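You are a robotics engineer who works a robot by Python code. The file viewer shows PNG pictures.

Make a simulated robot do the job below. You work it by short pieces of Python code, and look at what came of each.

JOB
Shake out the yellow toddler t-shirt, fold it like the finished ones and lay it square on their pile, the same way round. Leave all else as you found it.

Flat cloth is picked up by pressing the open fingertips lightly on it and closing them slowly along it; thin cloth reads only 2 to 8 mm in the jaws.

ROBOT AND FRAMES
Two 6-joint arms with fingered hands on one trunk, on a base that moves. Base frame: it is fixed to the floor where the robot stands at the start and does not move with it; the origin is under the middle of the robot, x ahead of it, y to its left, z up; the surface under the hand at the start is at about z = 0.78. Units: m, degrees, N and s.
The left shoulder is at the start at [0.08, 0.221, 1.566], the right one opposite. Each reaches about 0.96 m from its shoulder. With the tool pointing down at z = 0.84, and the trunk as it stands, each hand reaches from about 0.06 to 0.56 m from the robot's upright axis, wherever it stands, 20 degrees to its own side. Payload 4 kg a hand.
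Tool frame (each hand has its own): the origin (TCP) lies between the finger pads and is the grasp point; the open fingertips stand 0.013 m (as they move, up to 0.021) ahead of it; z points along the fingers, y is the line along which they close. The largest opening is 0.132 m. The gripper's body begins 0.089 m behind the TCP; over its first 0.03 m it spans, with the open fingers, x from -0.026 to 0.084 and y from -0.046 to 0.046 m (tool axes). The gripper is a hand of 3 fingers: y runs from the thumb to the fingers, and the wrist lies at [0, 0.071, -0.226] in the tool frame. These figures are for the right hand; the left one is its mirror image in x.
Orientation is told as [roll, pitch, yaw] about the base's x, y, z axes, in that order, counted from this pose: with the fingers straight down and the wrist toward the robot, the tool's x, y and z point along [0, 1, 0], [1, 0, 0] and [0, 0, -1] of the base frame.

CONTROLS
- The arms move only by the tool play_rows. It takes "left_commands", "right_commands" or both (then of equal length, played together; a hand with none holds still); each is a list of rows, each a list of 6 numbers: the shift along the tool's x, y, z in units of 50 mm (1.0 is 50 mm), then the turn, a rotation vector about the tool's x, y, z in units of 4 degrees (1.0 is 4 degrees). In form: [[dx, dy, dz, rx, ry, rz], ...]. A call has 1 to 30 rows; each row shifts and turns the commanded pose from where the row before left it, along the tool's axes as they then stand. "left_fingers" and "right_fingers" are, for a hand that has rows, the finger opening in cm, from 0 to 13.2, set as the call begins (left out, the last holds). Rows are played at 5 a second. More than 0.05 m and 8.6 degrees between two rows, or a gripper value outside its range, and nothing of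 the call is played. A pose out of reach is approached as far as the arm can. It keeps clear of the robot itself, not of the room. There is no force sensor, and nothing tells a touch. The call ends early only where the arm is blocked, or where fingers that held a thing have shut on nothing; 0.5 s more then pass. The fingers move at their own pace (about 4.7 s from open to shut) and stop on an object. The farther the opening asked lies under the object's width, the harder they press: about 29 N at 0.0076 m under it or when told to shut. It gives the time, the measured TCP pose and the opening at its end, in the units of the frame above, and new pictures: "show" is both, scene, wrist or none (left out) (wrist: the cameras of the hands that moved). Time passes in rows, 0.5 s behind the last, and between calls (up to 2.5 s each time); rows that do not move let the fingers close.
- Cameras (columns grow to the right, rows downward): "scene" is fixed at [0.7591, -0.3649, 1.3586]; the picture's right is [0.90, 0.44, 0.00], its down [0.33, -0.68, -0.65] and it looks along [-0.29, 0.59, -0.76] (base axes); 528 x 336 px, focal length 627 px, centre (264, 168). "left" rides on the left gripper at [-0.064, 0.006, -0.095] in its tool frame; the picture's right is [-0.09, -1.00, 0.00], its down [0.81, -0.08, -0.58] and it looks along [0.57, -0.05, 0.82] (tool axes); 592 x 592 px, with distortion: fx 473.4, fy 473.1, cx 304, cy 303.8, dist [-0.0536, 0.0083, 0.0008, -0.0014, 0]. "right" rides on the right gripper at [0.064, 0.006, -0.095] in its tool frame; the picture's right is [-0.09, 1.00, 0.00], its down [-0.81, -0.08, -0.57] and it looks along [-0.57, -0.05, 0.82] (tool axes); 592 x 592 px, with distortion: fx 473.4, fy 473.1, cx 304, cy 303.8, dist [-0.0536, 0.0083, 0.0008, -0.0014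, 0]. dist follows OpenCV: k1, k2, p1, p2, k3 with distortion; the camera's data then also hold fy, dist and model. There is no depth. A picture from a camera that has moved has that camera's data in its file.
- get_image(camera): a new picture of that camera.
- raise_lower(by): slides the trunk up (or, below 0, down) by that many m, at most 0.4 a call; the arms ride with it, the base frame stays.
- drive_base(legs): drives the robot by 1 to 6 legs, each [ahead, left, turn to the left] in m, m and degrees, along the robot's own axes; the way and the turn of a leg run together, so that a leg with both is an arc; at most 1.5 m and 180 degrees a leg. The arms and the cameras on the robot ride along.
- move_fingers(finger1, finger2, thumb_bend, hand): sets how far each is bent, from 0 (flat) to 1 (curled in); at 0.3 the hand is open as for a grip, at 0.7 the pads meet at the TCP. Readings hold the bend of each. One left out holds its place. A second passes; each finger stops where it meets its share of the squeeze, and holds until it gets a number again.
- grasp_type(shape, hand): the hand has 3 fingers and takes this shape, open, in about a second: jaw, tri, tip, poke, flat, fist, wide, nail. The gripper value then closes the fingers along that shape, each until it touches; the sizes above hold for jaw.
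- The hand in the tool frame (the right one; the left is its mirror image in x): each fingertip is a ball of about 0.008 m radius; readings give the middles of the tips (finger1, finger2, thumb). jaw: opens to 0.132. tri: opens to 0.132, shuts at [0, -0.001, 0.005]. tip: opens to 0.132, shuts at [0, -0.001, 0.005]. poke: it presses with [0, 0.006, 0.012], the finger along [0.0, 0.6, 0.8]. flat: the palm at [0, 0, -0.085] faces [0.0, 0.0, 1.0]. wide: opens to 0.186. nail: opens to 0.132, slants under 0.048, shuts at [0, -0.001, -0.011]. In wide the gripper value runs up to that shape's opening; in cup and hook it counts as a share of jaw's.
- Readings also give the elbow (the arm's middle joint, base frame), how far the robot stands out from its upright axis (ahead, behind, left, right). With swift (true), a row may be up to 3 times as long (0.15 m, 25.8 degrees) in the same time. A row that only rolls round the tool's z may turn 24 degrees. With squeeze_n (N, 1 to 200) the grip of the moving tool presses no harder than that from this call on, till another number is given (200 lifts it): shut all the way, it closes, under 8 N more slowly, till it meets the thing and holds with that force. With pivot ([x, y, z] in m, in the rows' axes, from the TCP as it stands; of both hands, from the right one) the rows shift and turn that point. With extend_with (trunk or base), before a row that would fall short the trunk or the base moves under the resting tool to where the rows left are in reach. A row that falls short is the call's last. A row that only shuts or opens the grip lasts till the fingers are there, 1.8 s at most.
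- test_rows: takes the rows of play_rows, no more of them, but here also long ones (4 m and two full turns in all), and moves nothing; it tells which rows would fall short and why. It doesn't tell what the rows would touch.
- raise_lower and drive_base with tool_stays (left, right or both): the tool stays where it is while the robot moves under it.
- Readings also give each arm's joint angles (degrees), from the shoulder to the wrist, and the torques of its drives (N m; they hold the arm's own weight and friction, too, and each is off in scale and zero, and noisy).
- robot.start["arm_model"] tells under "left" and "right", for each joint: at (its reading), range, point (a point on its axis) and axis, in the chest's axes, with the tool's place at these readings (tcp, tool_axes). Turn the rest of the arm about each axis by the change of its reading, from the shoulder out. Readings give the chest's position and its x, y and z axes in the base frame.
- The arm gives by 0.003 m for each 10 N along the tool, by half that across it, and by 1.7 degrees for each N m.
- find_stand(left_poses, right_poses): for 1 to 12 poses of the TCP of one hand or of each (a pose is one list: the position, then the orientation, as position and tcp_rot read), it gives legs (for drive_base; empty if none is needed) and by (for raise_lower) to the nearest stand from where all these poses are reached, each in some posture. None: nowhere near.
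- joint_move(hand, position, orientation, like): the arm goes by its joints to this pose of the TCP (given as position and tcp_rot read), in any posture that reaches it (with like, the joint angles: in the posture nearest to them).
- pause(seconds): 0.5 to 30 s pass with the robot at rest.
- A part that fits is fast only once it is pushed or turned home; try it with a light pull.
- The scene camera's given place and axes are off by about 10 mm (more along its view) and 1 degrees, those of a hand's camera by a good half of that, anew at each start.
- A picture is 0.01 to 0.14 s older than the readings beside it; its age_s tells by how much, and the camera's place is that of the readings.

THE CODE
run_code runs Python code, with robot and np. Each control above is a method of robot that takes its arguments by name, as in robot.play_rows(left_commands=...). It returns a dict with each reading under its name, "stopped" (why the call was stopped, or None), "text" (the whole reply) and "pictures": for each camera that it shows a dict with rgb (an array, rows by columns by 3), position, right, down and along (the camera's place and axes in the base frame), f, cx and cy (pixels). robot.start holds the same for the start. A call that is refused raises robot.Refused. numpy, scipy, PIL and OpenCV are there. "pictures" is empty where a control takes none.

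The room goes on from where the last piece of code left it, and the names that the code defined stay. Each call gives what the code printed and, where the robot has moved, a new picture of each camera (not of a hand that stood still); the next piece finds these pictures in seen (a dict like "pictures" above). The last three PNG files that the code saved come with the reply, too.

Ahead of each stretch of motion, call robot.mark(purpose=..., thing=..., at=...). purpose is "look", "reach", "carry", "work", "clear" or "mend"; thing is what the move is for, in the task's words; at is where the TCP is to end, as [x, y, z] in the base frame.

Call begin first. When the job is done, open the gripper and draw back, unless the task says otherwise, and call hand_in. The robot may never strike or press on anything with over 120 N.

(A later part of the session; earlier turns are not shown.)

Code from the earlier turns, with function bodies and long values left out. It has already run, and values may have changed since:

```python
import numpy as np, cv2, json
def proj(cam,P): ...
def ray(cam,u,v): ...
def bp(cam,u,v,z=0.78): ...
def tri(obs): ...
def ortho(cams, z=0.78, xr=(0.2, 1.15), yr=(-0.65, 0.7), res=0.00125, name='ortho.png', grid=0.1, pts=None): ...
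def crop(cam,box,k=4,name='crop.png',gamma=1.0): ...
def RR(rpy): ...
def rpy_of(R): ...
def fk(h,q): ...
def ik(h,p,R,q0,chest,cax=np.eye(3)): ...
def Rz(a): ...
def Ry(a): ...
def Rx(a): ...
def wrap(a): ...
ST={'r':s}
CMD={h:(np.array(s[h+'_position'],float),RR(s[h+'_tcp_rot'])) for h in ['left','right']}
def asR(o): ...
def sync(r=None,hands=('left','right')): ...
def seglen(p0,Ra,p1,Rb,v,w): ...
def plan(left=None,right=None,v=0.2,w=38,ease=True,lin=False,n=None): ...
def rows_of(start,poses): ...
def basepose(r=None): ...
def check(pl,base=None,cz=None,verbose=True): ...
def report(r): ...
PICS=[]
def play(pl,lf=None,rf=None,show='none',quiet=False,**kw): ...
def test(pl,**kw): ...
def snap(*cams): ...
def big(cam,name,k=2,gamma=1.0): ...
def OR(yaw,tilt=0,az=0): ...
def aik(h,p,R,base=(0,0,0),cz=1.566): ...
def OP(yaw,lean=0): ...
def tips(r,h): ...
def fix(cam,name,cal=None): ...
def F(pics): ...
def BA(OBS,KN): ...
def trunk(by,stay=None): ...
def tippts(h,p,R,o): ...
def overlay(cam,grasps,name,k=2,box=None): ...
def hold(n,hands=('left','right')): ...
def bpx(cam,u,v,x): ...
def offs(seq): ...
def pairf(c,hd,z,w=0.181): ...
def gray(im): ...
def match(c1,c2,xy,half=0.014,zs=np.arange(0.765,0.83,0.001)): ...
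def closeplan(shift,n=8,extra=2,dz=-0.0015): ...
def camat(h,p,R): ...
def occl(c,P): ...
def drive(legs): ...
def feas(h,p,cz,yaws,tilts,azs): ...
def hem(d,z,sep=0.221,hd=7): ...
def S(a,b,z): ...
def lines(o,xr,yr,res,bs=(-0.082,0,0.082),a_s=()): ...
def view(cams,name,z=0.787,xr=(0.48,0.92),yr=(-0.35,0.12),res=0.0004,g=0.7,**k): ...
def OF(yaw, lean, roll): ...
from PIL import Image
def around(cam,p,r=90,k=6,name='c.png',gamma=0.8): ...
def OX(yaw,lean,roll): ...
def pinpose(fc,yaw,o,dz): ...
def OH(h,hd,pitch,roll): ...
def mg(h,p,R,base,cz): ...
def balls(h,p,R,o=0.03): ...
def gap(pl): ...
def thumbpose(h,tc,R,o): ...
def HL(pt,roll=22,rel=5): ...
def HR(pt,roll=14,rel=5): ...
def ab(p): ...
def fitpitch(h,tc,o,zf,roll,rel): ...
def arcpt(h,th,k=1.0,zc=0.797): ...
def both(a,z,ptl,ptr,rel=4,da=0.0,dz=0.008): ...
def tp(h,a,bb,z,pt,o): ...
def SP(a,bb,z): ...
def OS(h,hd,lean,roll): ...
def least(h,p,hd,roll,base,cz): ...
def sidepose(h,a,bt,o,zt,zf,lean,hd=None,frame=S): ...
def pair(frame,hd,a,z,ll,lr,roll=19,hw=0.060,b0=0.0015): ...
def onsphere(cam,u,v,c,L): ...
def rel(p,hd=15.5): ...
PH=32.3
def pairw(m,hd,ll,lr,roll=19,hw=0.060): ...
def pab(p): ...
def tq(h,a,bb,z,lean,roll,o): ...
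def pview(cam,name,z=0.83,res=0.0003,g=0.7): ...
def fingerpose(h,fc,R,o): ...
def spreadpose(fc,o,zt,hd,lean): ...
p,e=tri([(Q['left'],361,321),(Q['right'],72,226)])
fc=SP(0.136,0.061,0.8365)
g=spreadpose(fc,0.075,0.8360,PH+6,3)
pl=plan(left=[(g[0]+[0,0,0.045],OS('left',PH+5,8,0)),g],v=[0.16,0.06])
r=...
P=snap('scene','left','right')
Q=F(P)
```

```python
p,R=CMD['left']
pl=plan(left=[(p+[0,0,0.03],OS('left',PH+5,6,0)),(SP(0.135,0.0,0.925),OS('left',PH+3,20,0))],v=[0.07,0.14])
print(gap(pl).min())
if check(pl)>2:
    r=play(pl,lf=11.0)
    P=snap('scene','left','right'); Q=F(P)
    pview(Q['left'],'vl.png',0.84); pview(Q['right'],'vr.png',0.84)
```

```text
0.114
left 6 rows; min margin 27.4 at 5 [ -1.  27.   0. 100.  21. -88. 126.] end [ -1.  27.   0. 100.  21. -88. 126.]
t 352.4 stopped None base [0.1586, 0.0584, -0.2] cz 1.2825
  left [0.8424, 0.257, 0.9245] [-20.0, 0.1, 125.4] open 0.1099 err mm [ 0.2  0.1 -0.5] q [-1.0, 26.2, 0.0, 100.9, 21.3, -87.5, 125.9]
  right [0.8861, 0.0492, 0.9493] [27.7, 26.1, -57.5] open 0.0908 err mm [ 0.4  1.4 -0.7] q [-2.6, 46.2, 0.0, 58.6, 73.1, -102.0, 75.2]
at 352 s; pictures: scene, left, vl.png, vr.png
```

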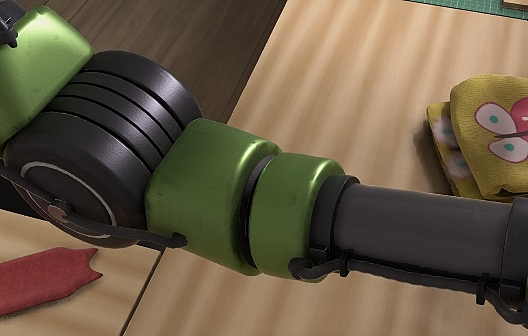

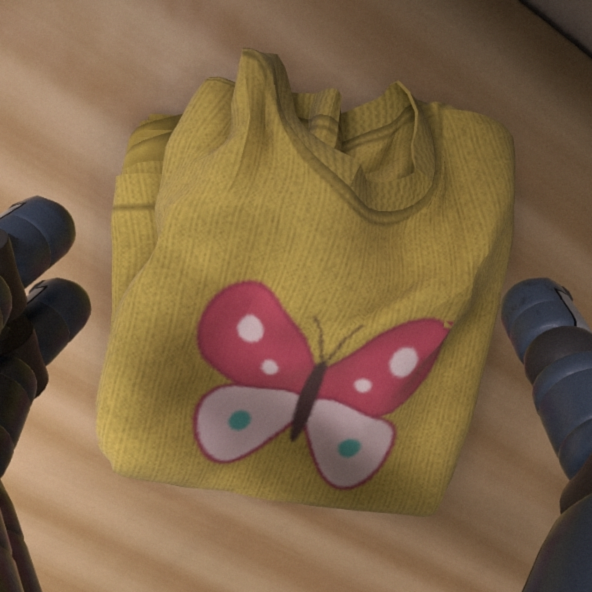

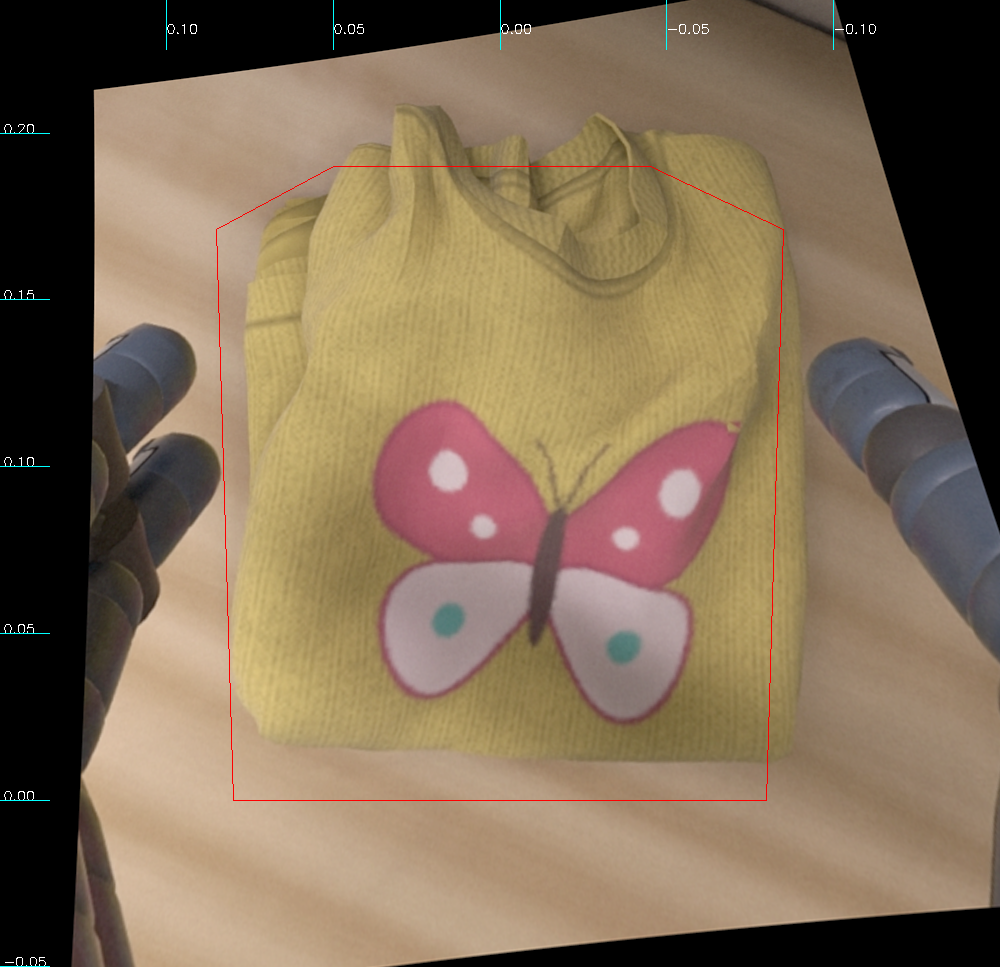

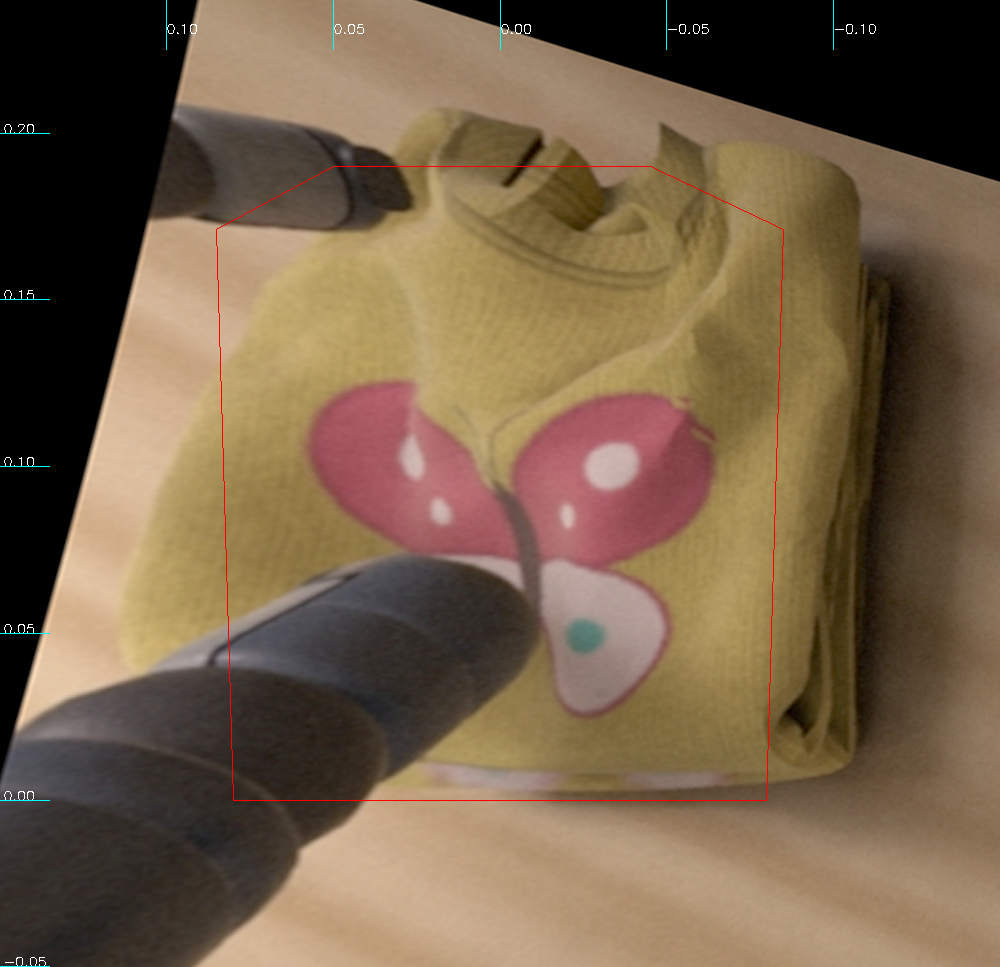

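```python
for n,a_,b_ in [('big R',(404,362),(163,220)),('big L',(251,328),(85,219)),('teal R',(348,448),(150,292)),('neck R',(397,81),(196,20))]:
    p,e=tri([(Q['left'],*a_),(Q['right'],*b_)]); print(n,pab(p),p[2].round(4),np.round(e,1).tolist())
def thumbspread(tc,o,zf,hd,lean):
    ro=-np.degrees(np.arcsin((zf-tc[2]+0.001)/(o+0.017)))
    return thumbpose('left',tc,OS('left',hd,lean,ro),o)
tc=SP(0.141,-0.058,0.8365)
g=thumbspread(tc,0.075,0.8365,PH-7,2)
print([(pab(t).tolist(),round(t[2],4)) for t in tippts('left',*g,0.075)])
overlay(Q['left'],[('left',*g,0.075)],'ovl.png',2)
pl=plan(left=[(g[0]+[0,0,0.04],OS('left',PH-5,6,0)),g],v=[0.12,0.06])
print(gap(pl).min())
if check(pl)>2:
    r=play(pl,lf=7.5)
    P=snap('left','right'); Q=F(P)
```

```text
big R [ 0.0926 -0.0529] 0.8436 [[-0.8, 1.8], [0.5, -1.4]]
big L [0.0995 0.0154] 0.8438 [[-0.8, 1.6], [0.4, -1.1]]
teal R [ 0.0495 -0.0358] 0.8446 [[0.8, -1.8], [-0.7, 1.3]]
neck R [ 0.2221 -0.0411] 0.7841 [[5.1, -8.7], [-0.1, 7.6]]
[([0.1403, 0.0348], np.float64(0.8361)), ([0.1642, 0.0318], np.float64(0.8369)), ([0.1411, -0.057], np.float64(0.836))]
0.113
left 7 rows; min margin 23.7 at 2 [  3.  34.   0.  81.  34. -91. 121.] end [  3.  35.   0.  73.  35. -90. 117.]
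t 354.2 stopped None base [0.1586, 0.0584, -0.2] cz 1.2825
  left [0.8584, 0.2533, 0.8428] [-2.2, -0.5, 115.2] open 0.0745 err mm [0.1 0.2 1.8] q [3.3, 34.5, 0.0, 74.6, 35.4, -89.9, 117.3]
  right [0.8857, 0.0492, 0.9495] [27.7, 26.1, -57.5] open 0.0908 err mm [ 0.   1.4 -0.5] q [-2.6, 46.1, 0.0, 58.7, 73.1, -102.0, 75.3]
at 354 s; pictures: scene, left, ovl.png
```

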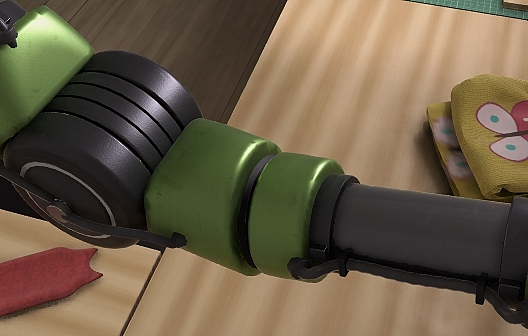

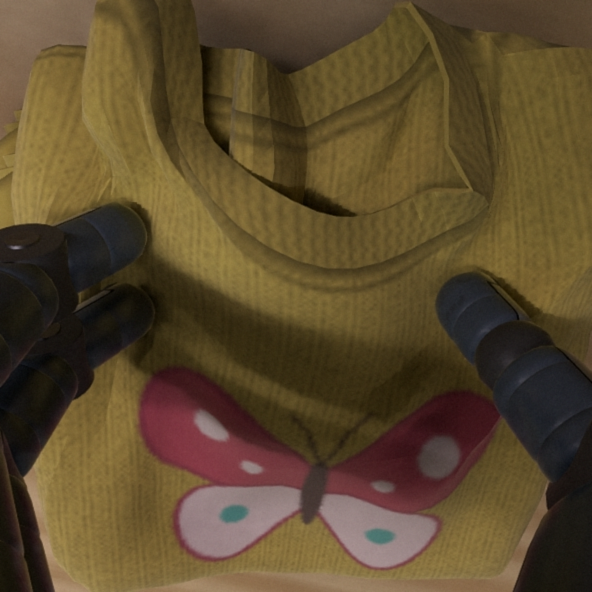

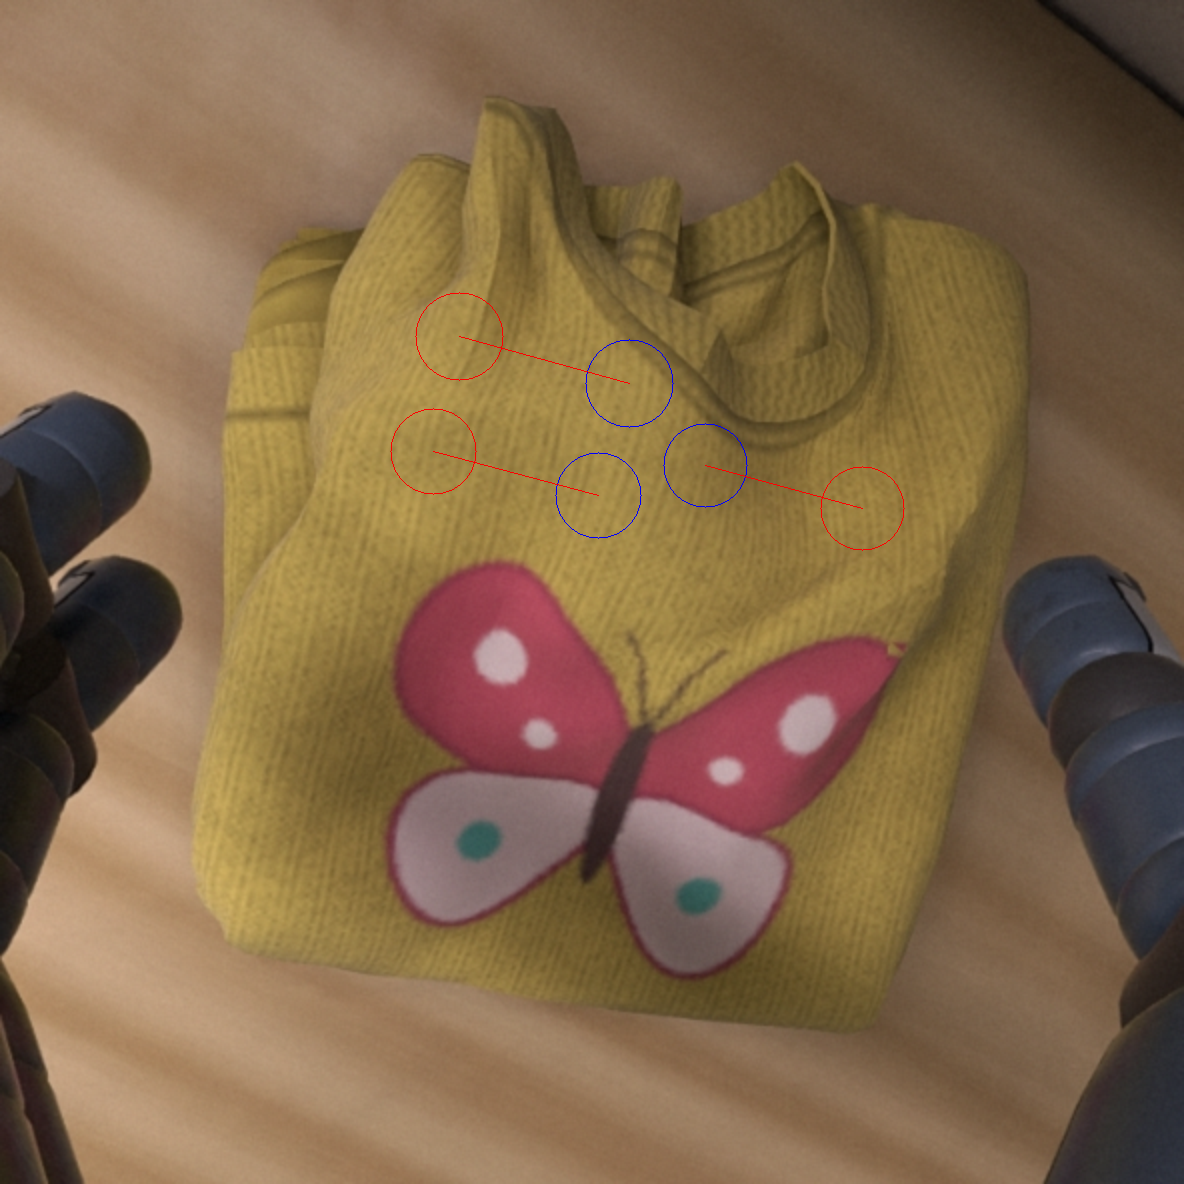

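```python
g2=thumbspread(SP(0.140,-0.048,0.8370),0.094,0.8360,PH-6,2)
pl=plan(left=[g2],n=4,ease=False,v=1,w=100)
r=play(pl,lf=9.4)
print([(pab(t).tolist(),round(t[2],4)) for t in tips(r,'left')])
P=snap('scene','left','right'); Q=F(P)
pview(Q['left'],'vl.png',0.835); pview(Q['right'],'vr.png',0.835)
```

```text
t 355.6 stopped None base [0.1586, 0.0584, -0.2] cz 1.2825
  left [0.8472, 0.2689, 0.8423] [-2.2, 0.0, 116.1] open 0.0597 err mm [ 0.1 -0.3  1.3] q [5.1, 32.6, 0.0, 77.7, 36.1, -91.1, 117.3]
  right [0.8857, 0.0493, 0.9494] [27.7, 26.1, -57.5] open 0.0908 err mm [ 0.   1.5 -0.6] q [-2.6, 46.1, 0.0, 58.6, 73.1, -102.0, 75.2]
[([0.1622, 0.0459], np.float64(0.838)), ([0.1384, 0.0485], np.float64(0.8364)), ([0.1418, -0.0273], np.float64(0.8386))]
at 356 s; pictures: scene, left, vl.png, vr.png
```

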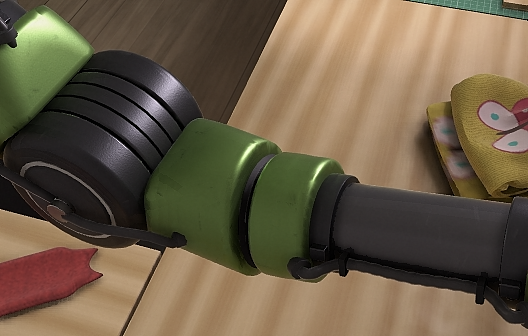

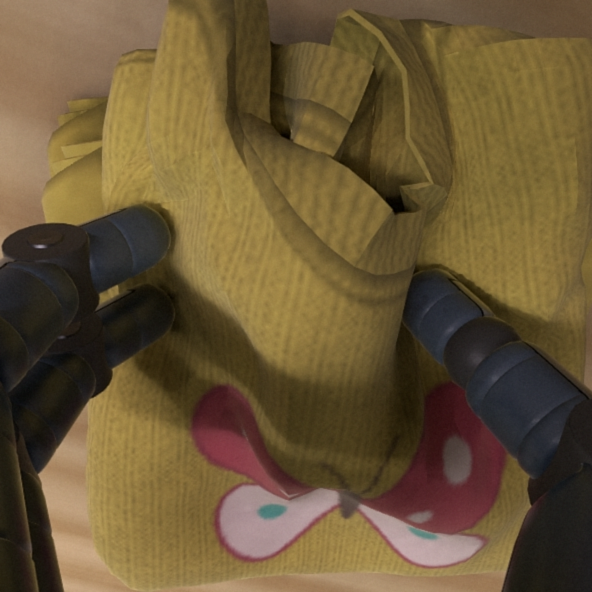

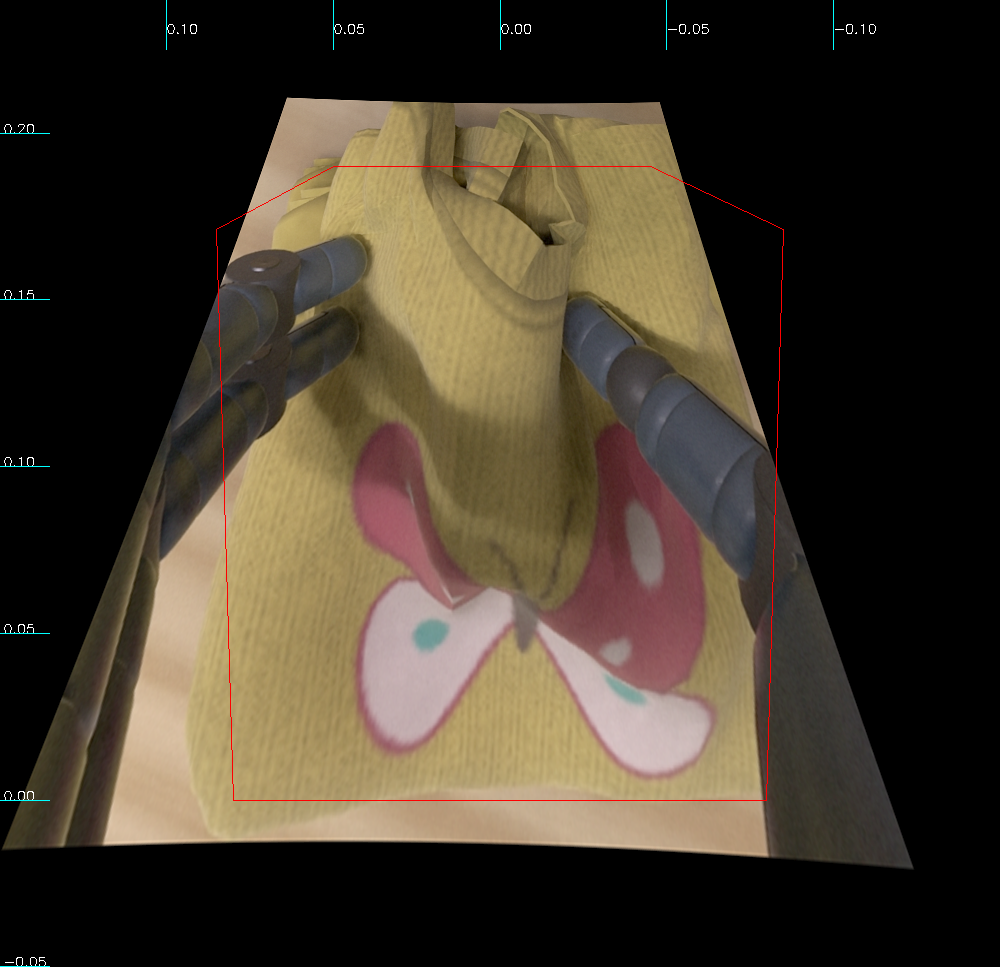

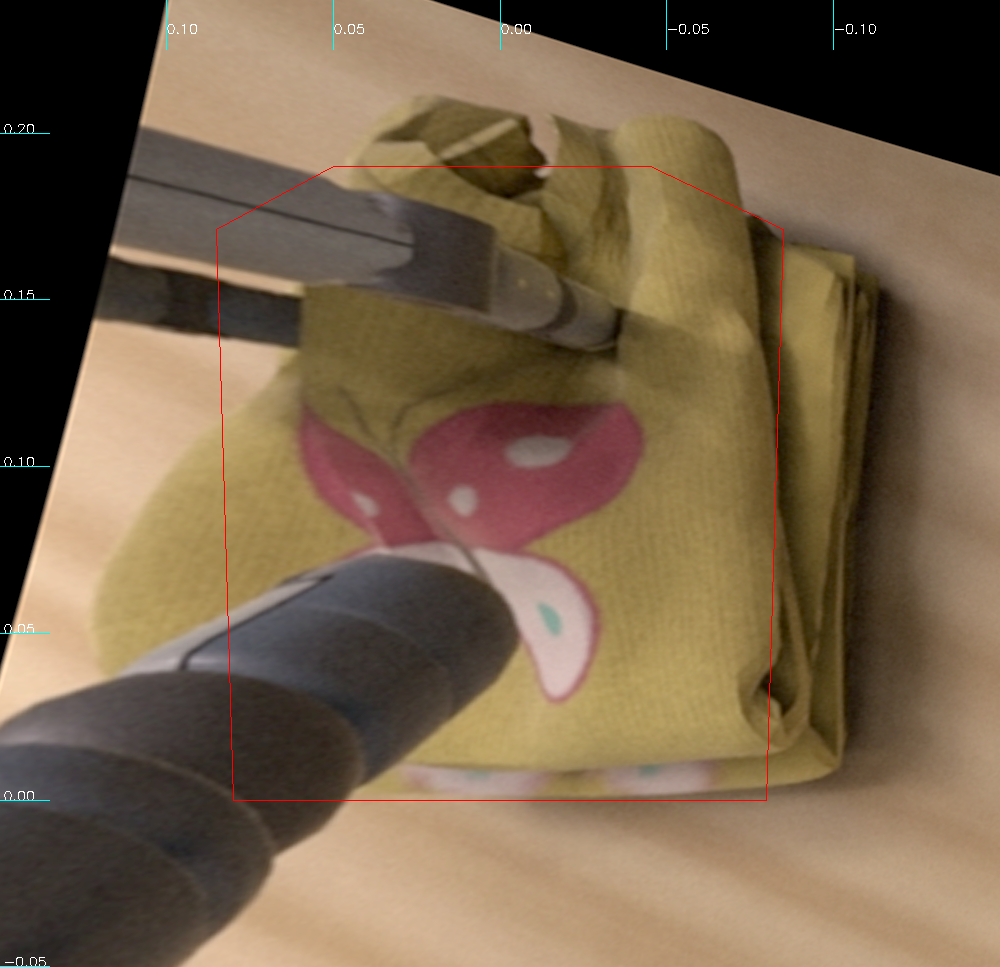

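```python
p,R=CMD['left']
r=play({'left':[(p+[0,0,0.001],R)]*4},lf=9.9)
print([(pab(t).tolist(),round(t[2],4)) for t in tips(r,'left')])
P=snap('scene','left','right'); Q=F(P)
pview(Q['left'],'vl.png',0.835); pview(Q['right'],'vr.png',0.835)
```

```text
t 357.5 stopped None base [0.1586, 0.0584, -0.2] cz 1.2825
  left [0.8469, 0.2692, 0.8425] [-2.2, 0.1, 116.1] open 0.0711 err mm [-0.2  0.   0.5] q [5.1, 32.5, 0.0, 77.9, 36.2, -91.3, 117.3]
  right [0.8859, 0.0492, 0.9494] [27.7, 26.1, -57.5] open 0.0908 err mm [ 0.2  1.4 -0.6] q [-2.6, 46.1, 0.0, 58.7, 73.1, -102.0, 75.3]
[([0.1626, 0.0501], np.float64(0.8361)), ([0.1389, 0.0539], np.float64(0.8356)), ([0.1419, -0.0337], np.float64(0.8379))]
at 358 s; pictures: scene, left, vl.png, vr.png
```

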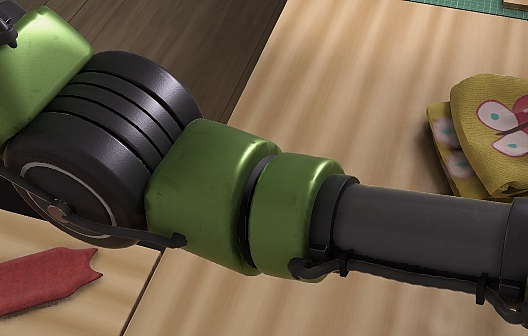

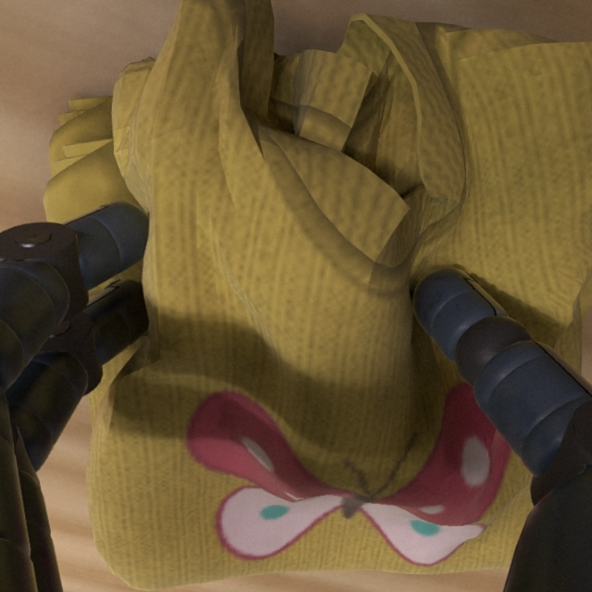

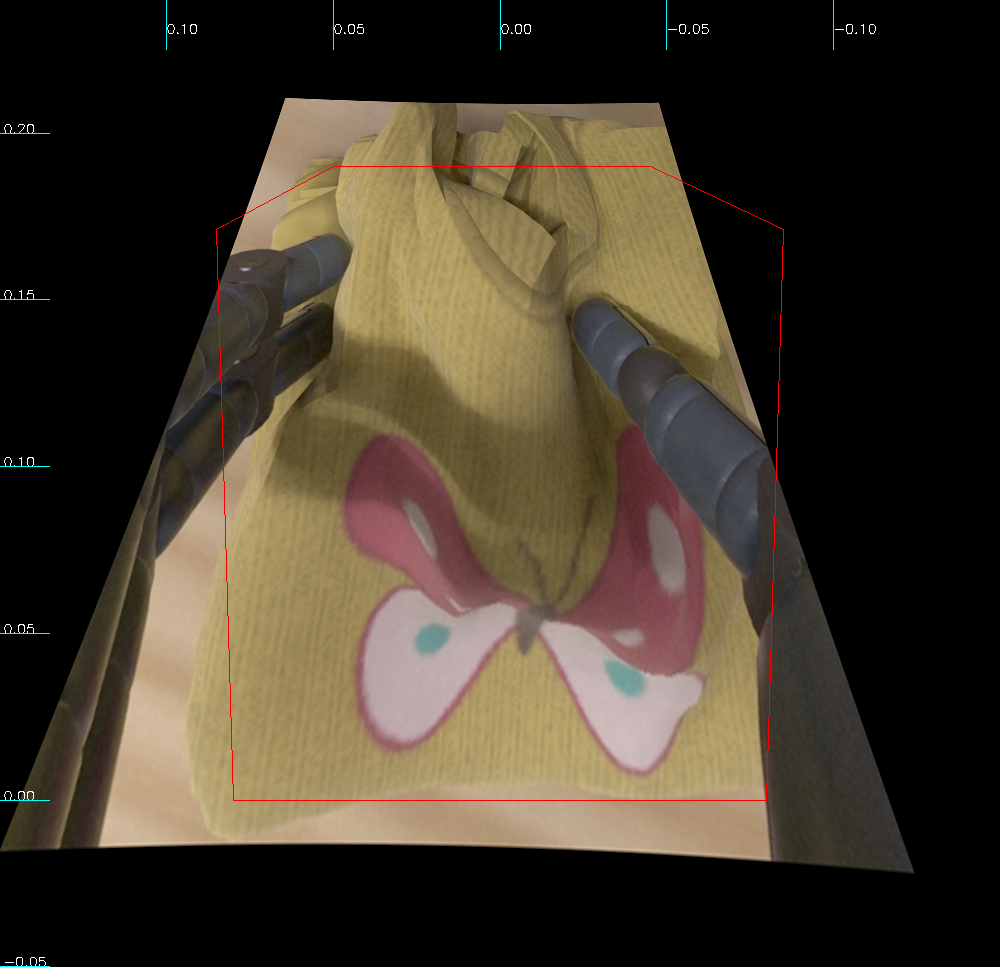

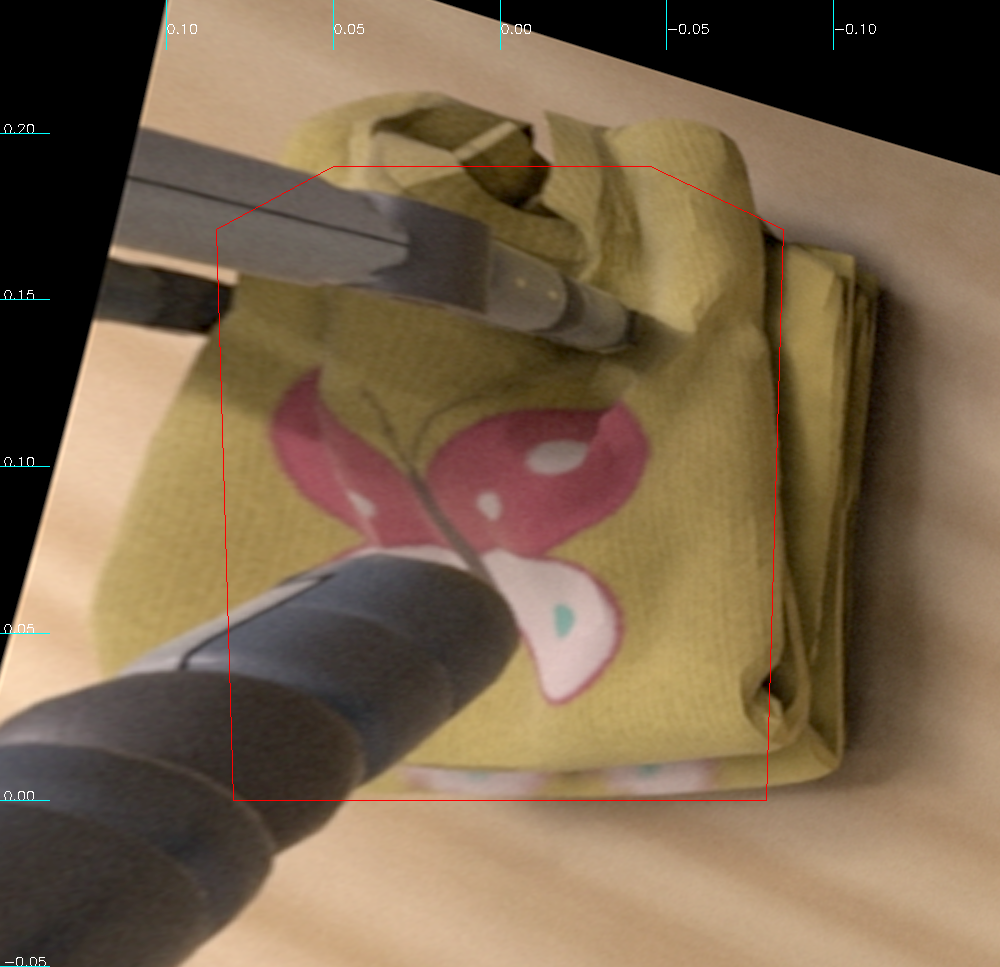

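```python
import inspect
Q=snap()
crop(Q['scene'],(330,0,528,150),5,'s.png')
Image.fromarray(Q['left']['rgb']).resize((1184,1184),Image.BICUBIC).save('l.png')
Image.fromarray(Q['right']['rgb']).resize((1184,1184),Image.BICUBIC).save('r.png')
print(proj(Q['scene'],SP(0.1,0,0.83)))
print(ST['r']['text'][:1500])
```

```text
[529.90437538 126.84299637]
t: 357.5
left_position: [0.8469, 0.2692, 0.8425]
left_tcp_rot: [-2.2, 0.1, 116.1]
left_opening: 0.0711
left_shape: jaw
left_bend: [0.48, 0.47, 0.52]
left_fingertips: [[-0.0121, 0.0439, 0.0068], [0.0118, 0.0451, 0.0064], [-0.0007, -0.0417, 0.0047]]
left_joint angles: [5.1, 32.5, 0.0, 77.9, 36.2, -91.3, 117.3]
left_joint torques: [-1.23, 25.15, 0.87, 6.97, 0.09, 0.16, -0.07]
left_elbow: [0.472, 0.3, 0.987]
right_position: [0.8859, 0.0492, 0.9494]
right_tcp_rot: [27.7, 26.1, -57.5]
right_opening: 0.0908
right_shape: jaw
right_bend: [0.43, 0.43, 0.43]
right_fingertips: [[0.0125, 0.0522, 0.0048], [-0.0117, 0.0524, 0.0051], [-0.0008, -0.0537, 0.0037]]
right_joint angles: [-2.6, 46.1, 0.0, 58.7, 73.1, -102.0, 75.3]
right_joint torques: [0.18, 23.35, -0.75, 7.55, 0.8, 0.09, -0.17]
right_elbow: [0.535, -0.15, 1.05]
left joints allow a turn about the tool's z of: [50.0, -50.0]
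trunk travel left (down, up): [-0.535, 0.305]
robot x, y, heading: [0.1586, 0.0584, -0.2]
stands out: [0.79, 0.29, 0.33, 0.3]
chest position: [0.1635, 0.0587, 1.2825]
chest axes: [[1.0, -0.0016, -0.0037], [0.0016, 1.0, -0.0002], [0.0037, 0.0002, 1.0]]
at 358 s; pictures: s.png, l.png, r.png
```

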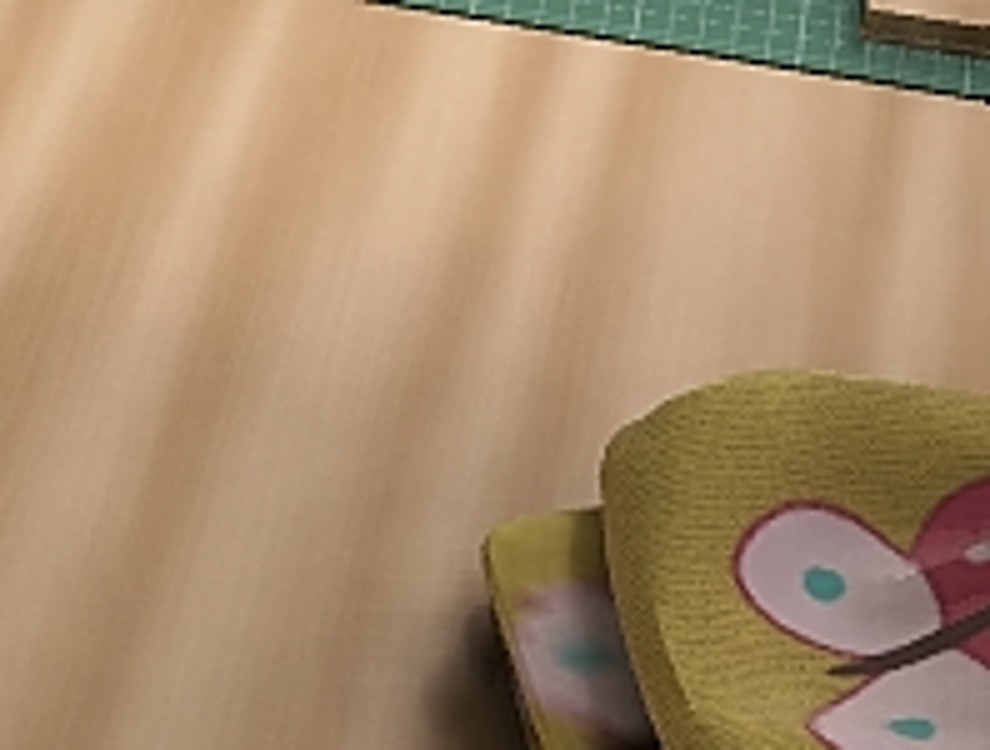

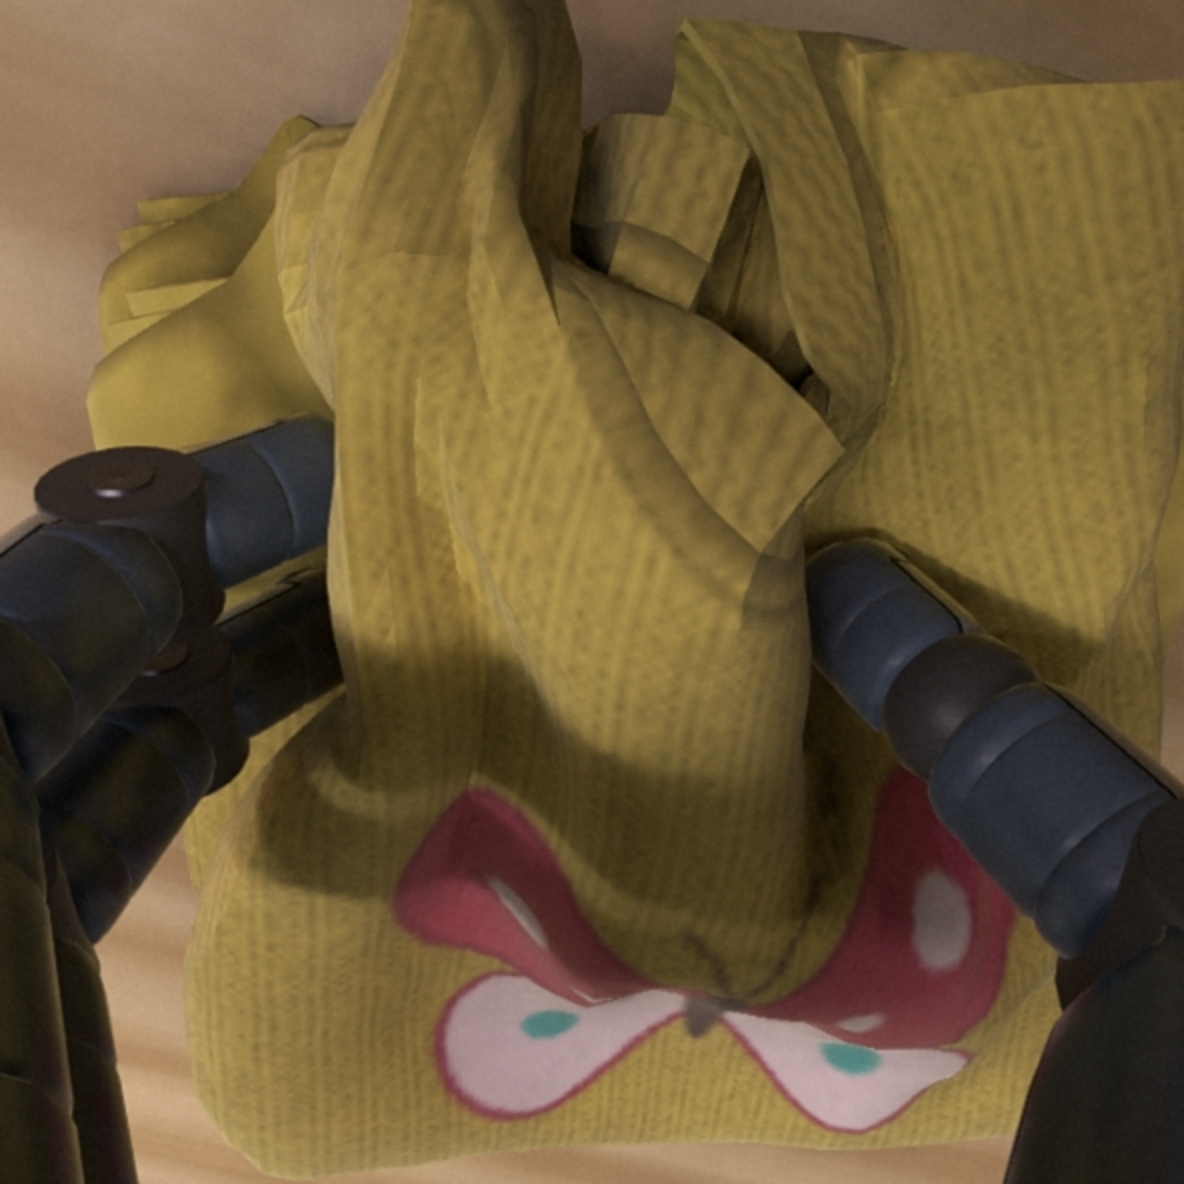

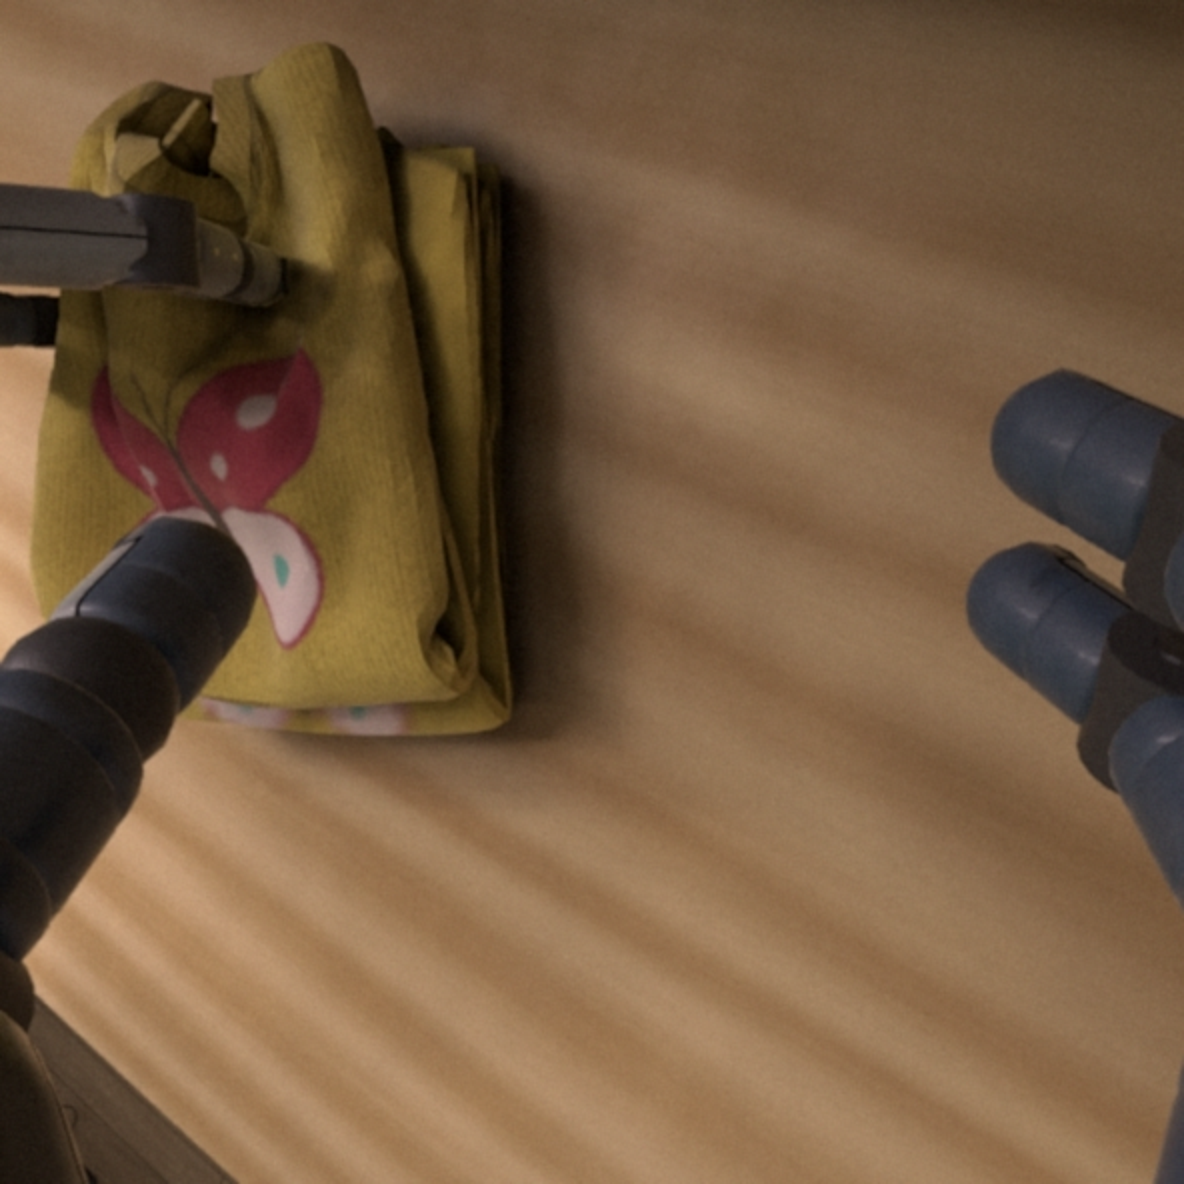

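```python
print(len(PICS))
for i in range(len(PICS)-14,len(PICS)):
    print(i,{k:(pab(v['position']),round(v['position'][2],3)) for k,v in PICS[i].items() if k!='scene'})
ims=[PICS[i]['left']['rgb'] for i in range(len(PICS)-14,len(PICS)) if 'left' in PICS[i]][-9:]
ims=[(255*(x/255.)**0.75).astype(np.uint8) for x in ims]
while len(ims)<9: ims.append(np.zeros_like(ims[0]))
Image.fromarray(np.vstack([np.hstack(ims[i:i+3]) for i in (0,3,6)])).save('hist.png')
pview(Q['left'],'pl.png',0.84); pview(Q['right'],'pr.png',0.84)
```

```text
97
83 {'left': (array([0.1474, 0.1716]), np.float64(0.968)), 'right': (array([ 0.1324, -0.1718]), np.float64(0.969))}
84 {'left': (array([0.1073, 0.1311]), np.float64(1.087)), 'right': (array([ 0.109 , -0.1293]), np.float64(1.086))}
85 {'left': (array([ 0.2263, -0.0361]), np.float64(0.98)), 'right': (array([ 0.0733, -0.255 ]), np.float64(1.049))}
86 {'left': (array([ 0.2239, -0.0236]), np.float64(0.941)), 'right': (array([ 0.0732, -0.255 ]), np.float64(1.049))}
87 {'left': (array([0.2031, 0.0568]), np.float64(0.959)), 'right': (array([ 0.0734, -0.2549]), np.float64(1.049))}
88 {'left': (array([0.2153, 0.0317]), np.float64(0.942)), 'right': (array([ 0.0733, -0.2549]), np.float64(1.049))}
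89 {'left': (array([0.1321, 0.0878]), np.float64(1.086)), 'right': (array([ 0.0735, -0.2549]), np.float64(1.049))}
90 {'left': (array([0.1987, 0.0269]), np.float64(0.94)), 'right': (array([ 0.0731, -0.2548]), np.float64(1.049))}
91 {'left': (array([0.2016, 0.0126]), np.float64(0.938)), 'right': (array([ 0.0735, -0.2548]), np.float64(1.049))}
92 {'left': (array([0.1625, 0.0079]), np.float64(1.035)), 'right': (array([ 0.0735, -0.2549]), np.float64(1.049))}
93 {'left': (array([ 0.2071, -0.0138]), np.float64(0.94)), 'right': (array([ 0.0731, -0.2547]), np.float64(1.049))}
94 {'left': (array([0.2061, 0.0071]), np.float64(0.939)), 'right': (array([ 0.0732, -0.2546]), np.float64(1.049))}
95 {'left': (array([0.2061, 0.0076]), np.float64(0.939)), 'right': (array([ 0.0733, -0.2548]), np.float64(1.049))}
96 {'left': (array([0.2062, 0.0077]), np.float64(0.939)), 'right': (array([ 0.0733, -0.2548]), np.float64(1.049))}
at 358 s; pictures: hist.png, pl.png, pr.png
```

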